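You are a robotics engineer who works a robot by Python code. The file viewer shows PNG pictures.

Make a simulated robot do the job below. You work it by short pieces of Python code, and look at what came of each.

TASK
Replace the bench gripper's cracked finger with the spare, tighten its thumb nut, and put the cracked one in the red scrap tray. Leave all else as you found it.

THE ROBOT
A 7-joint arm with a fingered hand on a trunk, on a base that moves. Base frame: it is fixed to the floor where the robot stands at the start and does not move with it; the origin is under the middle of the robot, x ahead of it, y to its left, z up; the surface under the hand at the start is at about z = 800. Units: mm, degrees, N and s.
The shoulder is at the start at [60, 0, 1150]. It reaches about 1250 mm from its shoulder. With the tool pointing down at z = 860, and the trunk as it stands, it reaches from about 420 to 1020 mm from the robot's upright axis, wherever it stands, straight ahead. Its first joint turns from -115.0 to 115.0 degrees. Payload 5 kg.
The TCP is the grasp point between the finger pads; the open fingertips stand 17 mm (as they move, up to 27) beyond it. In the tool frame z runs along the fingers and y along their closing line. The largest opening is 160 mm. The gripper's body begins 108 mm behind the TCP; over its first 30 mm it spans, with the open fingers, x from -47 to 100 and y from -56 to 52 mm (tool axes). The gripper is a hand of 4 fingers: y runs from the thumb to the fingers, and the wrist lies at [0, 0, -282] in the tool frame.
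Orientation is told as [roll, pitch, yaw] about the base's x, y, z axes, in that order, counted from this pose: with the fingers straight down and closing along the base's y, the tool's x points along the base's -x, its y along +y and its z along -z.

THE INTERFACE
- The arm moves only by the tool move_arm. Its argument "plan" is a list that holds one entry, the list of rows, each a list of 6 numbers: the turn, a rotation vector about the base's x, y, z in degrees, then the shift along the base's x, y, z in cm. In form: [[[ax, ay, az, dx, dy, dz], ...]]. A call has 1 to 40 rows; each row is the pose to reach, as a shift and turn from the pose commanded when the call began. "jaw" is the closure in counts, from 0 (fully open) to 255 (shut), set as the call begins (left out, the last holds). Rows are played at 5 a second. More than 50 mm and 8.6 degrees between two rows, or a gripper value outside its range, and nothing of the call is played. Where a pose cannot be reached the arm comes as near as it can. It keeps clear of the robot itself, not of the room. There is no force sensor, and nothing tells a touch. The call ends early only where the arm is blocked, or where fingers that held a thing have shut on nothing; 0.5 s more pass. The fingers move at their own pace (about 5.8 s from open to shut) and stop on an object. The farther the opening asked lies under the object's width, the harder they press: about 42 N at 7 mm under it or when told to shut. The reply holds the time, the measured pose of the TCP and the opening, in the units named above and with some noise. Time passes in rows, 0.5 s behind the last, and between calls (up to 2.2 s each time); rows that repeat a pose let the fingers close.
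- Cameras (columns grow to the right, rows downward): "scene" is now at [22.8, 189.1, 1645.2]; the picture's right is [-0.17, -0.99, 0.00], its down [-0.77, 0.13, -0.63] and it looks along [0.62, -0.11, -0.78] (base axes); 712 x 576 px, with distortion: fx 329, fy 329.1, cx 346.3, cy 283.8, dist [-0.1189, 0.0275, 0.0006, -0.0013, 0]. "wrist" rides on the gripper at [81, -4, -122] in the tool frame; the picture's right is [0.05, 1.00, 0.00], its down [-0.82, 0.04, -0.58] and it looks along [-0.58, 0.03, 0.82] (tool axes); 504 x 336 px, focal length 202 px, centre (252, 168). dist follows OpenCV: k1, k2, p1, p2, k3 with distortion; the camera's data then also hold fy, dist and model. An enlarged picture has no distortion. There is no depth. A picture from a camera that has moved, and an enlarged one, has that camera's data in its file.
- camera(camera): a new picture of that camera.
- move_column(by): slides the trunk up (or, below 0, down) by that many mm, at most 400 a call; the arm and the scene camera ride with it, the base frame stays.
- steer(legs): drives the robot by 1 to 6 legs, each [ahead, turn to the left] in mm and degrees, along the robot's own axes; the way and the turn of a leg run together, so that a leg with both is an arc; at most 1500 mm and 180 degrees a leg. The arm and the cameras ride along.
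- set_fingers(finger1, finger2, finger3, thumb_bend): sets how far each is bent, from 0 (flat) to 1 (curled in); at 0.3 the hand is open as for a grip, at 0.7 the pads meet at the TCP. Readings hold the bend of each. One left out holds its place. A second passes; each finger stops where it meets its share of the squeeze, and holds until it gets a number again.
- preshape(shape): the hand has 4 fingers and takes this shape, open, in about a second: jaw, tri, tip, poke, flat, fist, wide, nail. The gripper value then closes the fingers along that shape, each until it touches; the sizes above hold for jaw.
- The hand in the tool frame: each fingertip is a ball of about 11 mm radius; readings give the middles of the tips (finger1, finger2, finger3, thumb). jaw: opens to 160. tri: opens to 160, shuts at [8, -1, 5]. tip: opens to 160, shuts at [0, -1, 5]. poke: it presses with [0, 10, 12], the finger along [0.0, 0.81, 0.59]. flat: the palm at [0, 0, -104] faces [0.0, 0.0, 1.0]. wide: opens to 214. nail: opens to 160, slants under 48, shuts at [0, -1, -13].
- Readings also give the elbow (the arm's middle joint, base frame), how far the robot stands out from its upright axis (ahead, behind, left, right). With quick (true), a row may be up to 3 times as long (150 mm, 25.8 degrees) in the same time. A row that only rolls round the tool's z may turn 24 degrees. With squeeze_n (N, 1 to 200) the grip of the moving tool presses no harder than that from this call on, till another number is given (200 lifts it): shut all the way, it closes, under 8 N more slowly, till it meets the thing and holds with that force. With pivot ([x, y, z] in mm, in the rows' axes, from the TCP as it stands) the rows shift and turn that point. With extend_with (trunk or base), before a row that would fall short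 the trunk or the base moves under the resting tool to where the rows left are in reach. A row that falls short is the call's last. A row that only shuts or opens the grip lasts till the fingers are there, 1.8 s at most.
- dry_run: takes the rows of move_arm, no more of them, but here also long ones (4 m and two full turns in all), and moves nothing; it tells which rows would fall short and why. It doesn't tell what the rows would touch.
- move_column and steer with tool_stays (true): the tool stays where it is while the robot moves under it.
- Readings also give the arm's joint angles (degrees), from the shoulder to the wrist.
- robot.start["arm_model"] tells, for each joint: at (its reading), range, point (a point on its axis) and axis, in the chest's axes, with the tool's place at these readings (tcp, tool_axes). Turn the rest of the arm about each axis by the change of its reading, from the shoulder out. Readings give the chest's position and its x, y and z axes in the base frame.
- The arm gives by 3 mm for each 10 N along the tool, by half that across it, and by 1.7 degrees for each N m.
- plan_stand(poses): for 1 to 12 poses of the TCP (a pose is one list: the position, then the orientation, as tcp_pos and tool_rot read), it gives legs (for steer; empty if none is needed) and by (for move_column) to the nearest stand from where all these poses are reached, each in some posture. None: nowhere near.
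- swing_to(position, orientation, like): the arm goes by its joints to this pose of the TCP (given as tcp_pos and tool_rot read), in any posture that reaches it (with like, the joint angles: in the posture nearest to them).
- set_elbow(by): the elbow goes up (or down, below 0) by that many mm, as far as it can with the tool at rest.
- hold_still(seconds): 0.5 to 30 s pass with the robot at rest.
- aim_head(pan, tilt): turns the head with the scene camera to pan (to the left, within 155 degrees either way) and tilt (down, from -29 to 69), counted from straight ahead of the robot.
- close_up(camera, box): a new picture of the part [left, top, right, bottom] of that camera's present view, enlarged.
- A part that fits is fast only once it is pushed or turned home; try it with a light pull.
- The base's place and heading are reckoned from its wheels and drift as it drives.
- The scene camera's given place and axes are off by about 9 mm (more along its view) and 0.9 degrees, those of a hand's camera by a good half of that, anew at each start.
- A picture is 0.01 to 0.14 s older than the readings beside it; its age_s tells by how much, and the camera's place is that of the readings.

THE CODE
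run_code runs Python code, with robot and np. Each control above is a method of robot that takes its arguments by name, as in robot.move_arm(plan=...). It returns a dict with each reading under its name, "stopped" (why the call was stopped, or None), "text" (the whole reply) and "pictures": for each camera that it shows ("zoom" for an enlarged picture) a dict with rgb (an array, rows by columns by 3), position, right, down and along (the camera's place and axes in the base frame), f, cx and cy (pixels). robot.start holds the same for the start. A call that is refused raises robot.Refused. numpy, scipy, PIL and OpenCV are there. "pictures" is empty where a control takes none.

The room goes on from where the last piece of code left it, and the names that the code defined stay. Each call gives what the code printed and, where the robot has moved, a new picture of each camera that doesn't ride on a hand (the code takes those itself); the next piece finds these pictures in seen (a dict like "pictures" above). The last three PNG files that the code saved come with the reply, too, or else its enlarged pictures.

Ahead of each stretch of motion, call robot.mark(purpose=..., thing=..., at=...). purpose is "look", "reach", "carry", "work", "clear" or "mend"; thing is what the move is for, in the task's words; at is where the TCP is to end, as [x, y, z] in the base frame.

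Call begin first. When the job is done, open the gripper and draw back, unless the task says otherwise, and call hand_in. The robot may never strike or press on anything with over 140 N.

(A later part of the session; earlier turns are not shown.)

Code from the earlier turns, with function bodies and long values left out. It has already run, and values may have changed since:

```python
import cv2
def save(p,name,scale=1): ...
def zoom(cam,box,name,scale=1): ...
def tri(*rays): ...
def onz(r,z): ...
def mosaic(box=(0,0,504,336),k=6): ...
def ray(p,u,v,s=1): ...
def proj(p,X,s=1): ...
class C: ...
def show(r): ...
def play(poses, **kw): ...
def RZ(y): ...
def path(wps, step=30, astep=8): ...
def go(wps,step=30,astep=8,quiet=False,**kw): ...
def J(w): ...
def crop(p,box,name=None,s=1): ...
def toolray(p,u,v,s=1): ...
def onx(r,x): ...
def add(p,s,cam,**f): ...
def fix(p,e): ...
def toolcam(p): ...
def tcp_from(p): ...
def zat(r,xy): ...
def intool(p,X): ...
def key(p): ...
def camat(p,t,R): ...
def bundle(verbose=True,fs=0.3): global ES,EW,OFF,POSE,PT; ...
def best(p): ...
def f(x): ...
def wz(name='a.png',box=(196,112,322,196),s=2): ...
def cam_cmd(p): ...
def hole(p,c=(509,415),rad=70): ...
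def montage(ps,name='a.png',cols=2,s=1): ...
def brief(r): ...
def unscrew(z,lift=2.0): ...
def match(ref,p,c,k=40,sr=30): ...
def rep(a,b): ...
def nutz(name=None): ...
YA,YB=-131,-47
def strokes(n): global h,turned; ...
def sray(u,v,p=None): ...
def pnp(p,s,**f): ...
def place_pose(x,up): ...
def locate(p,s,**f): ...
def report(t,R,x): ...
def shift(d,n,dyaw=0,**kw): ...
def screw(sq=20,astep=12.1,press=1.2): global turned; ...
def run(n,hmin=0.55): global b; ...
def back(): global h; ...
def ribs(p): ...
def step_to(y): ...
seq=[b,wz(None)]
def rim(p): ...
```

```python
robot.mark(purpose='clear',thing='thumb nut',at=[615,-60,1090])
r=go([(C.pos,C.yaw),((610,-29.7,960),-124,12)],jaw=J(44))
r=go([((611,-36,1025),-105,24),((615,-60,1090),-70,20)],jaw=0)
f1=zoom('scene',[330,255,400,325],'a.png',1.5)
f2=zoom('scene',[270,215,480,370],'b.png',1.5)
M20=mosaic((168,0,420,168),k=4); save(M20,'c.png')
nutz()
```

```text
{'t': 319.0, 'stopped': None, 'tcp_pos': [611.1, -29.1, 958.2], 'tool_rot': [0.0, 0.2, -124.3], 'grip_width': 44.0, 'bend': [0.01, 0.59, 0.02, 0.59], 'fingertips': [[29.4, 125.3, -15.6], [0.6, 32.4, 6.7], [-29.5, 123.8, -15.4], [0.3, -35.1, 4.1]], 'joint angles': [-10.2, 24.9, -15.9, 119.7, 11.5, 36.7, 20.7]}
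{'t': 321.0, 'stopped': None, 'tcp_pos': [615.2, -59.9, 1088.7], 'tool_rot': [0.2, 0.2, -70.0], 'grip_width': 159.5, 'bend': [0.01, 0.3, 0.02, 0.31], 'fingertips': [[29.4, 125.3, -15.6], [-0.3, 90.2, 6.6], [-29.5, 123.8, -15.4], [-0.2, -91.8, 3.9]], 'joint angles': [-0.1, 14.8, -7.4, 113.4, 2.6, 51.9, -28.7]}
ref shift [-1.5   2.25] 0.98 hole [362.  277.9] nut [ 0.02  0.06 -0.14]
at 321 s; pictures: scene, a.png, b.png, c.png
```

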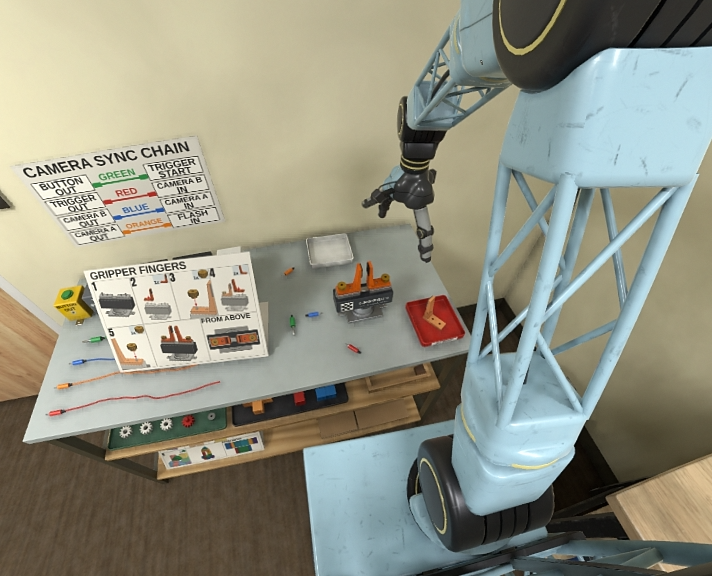

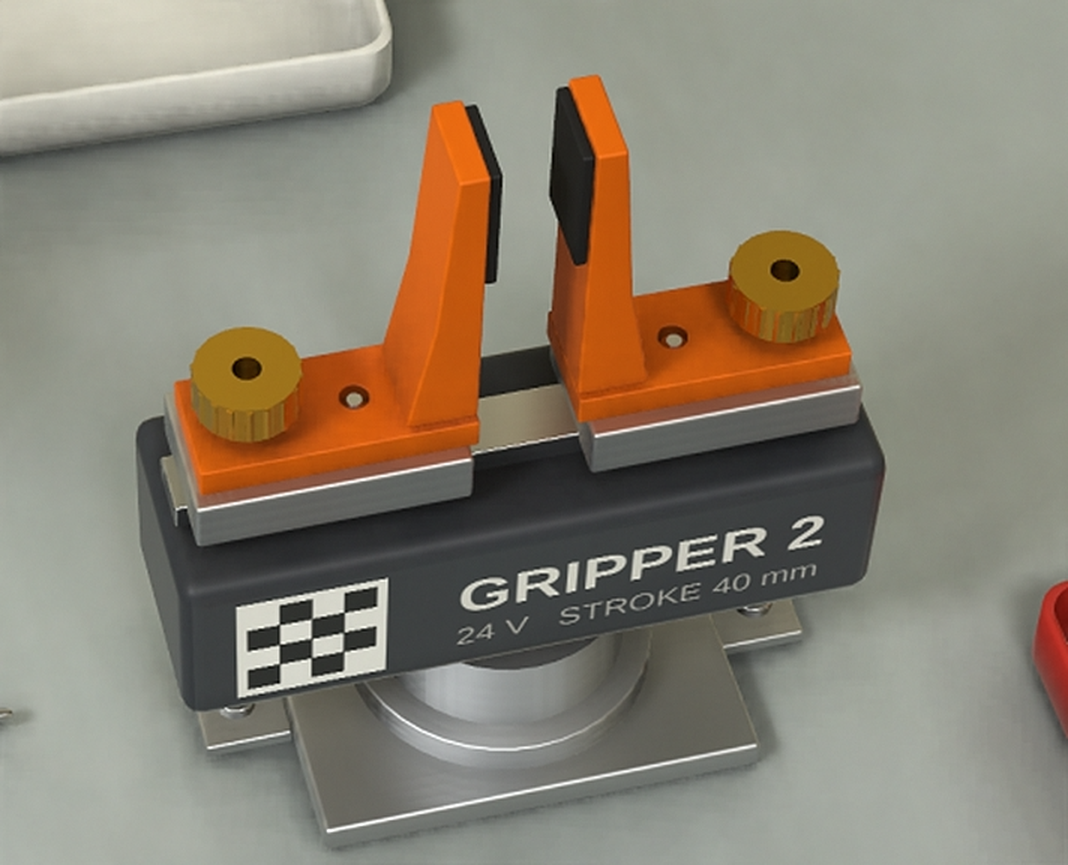

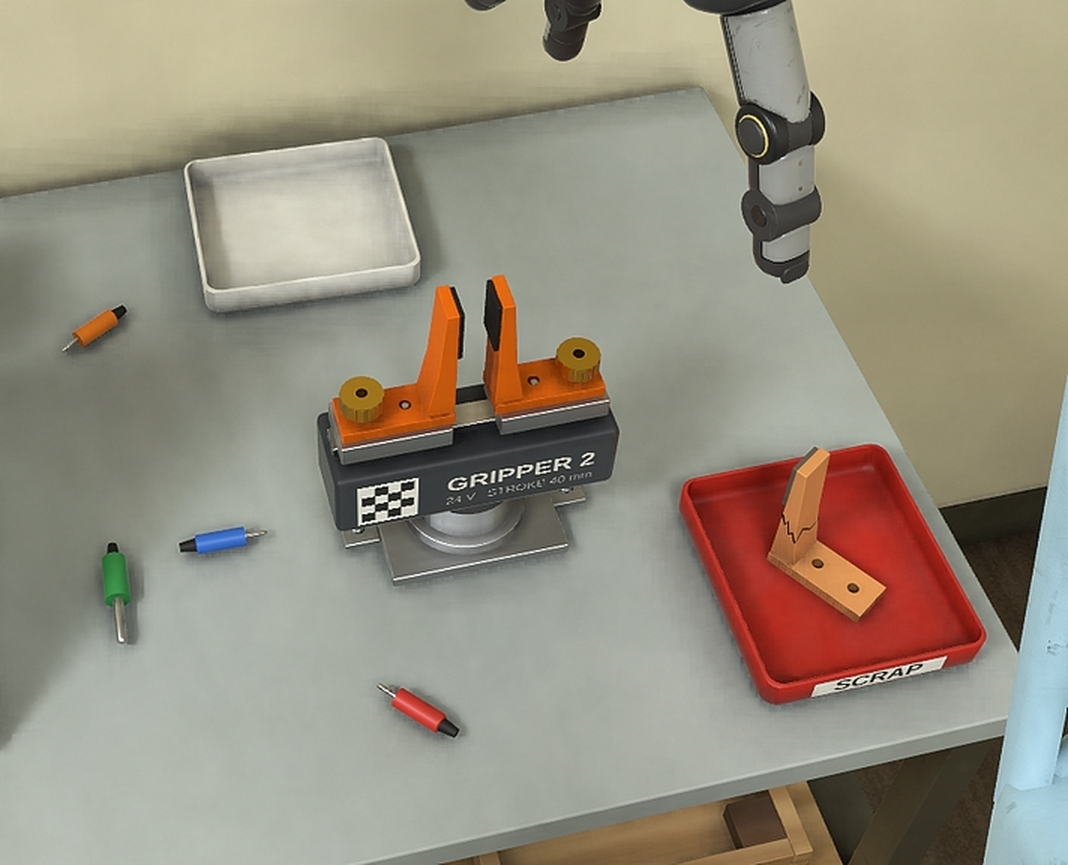

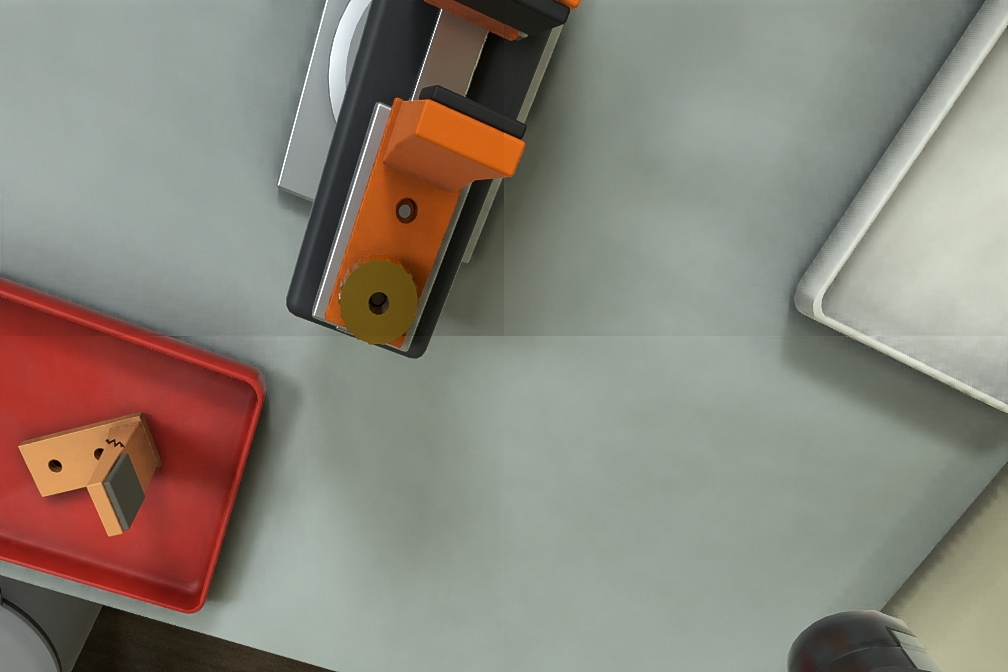

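Request:
hand_in()

```text
Handed in.
```

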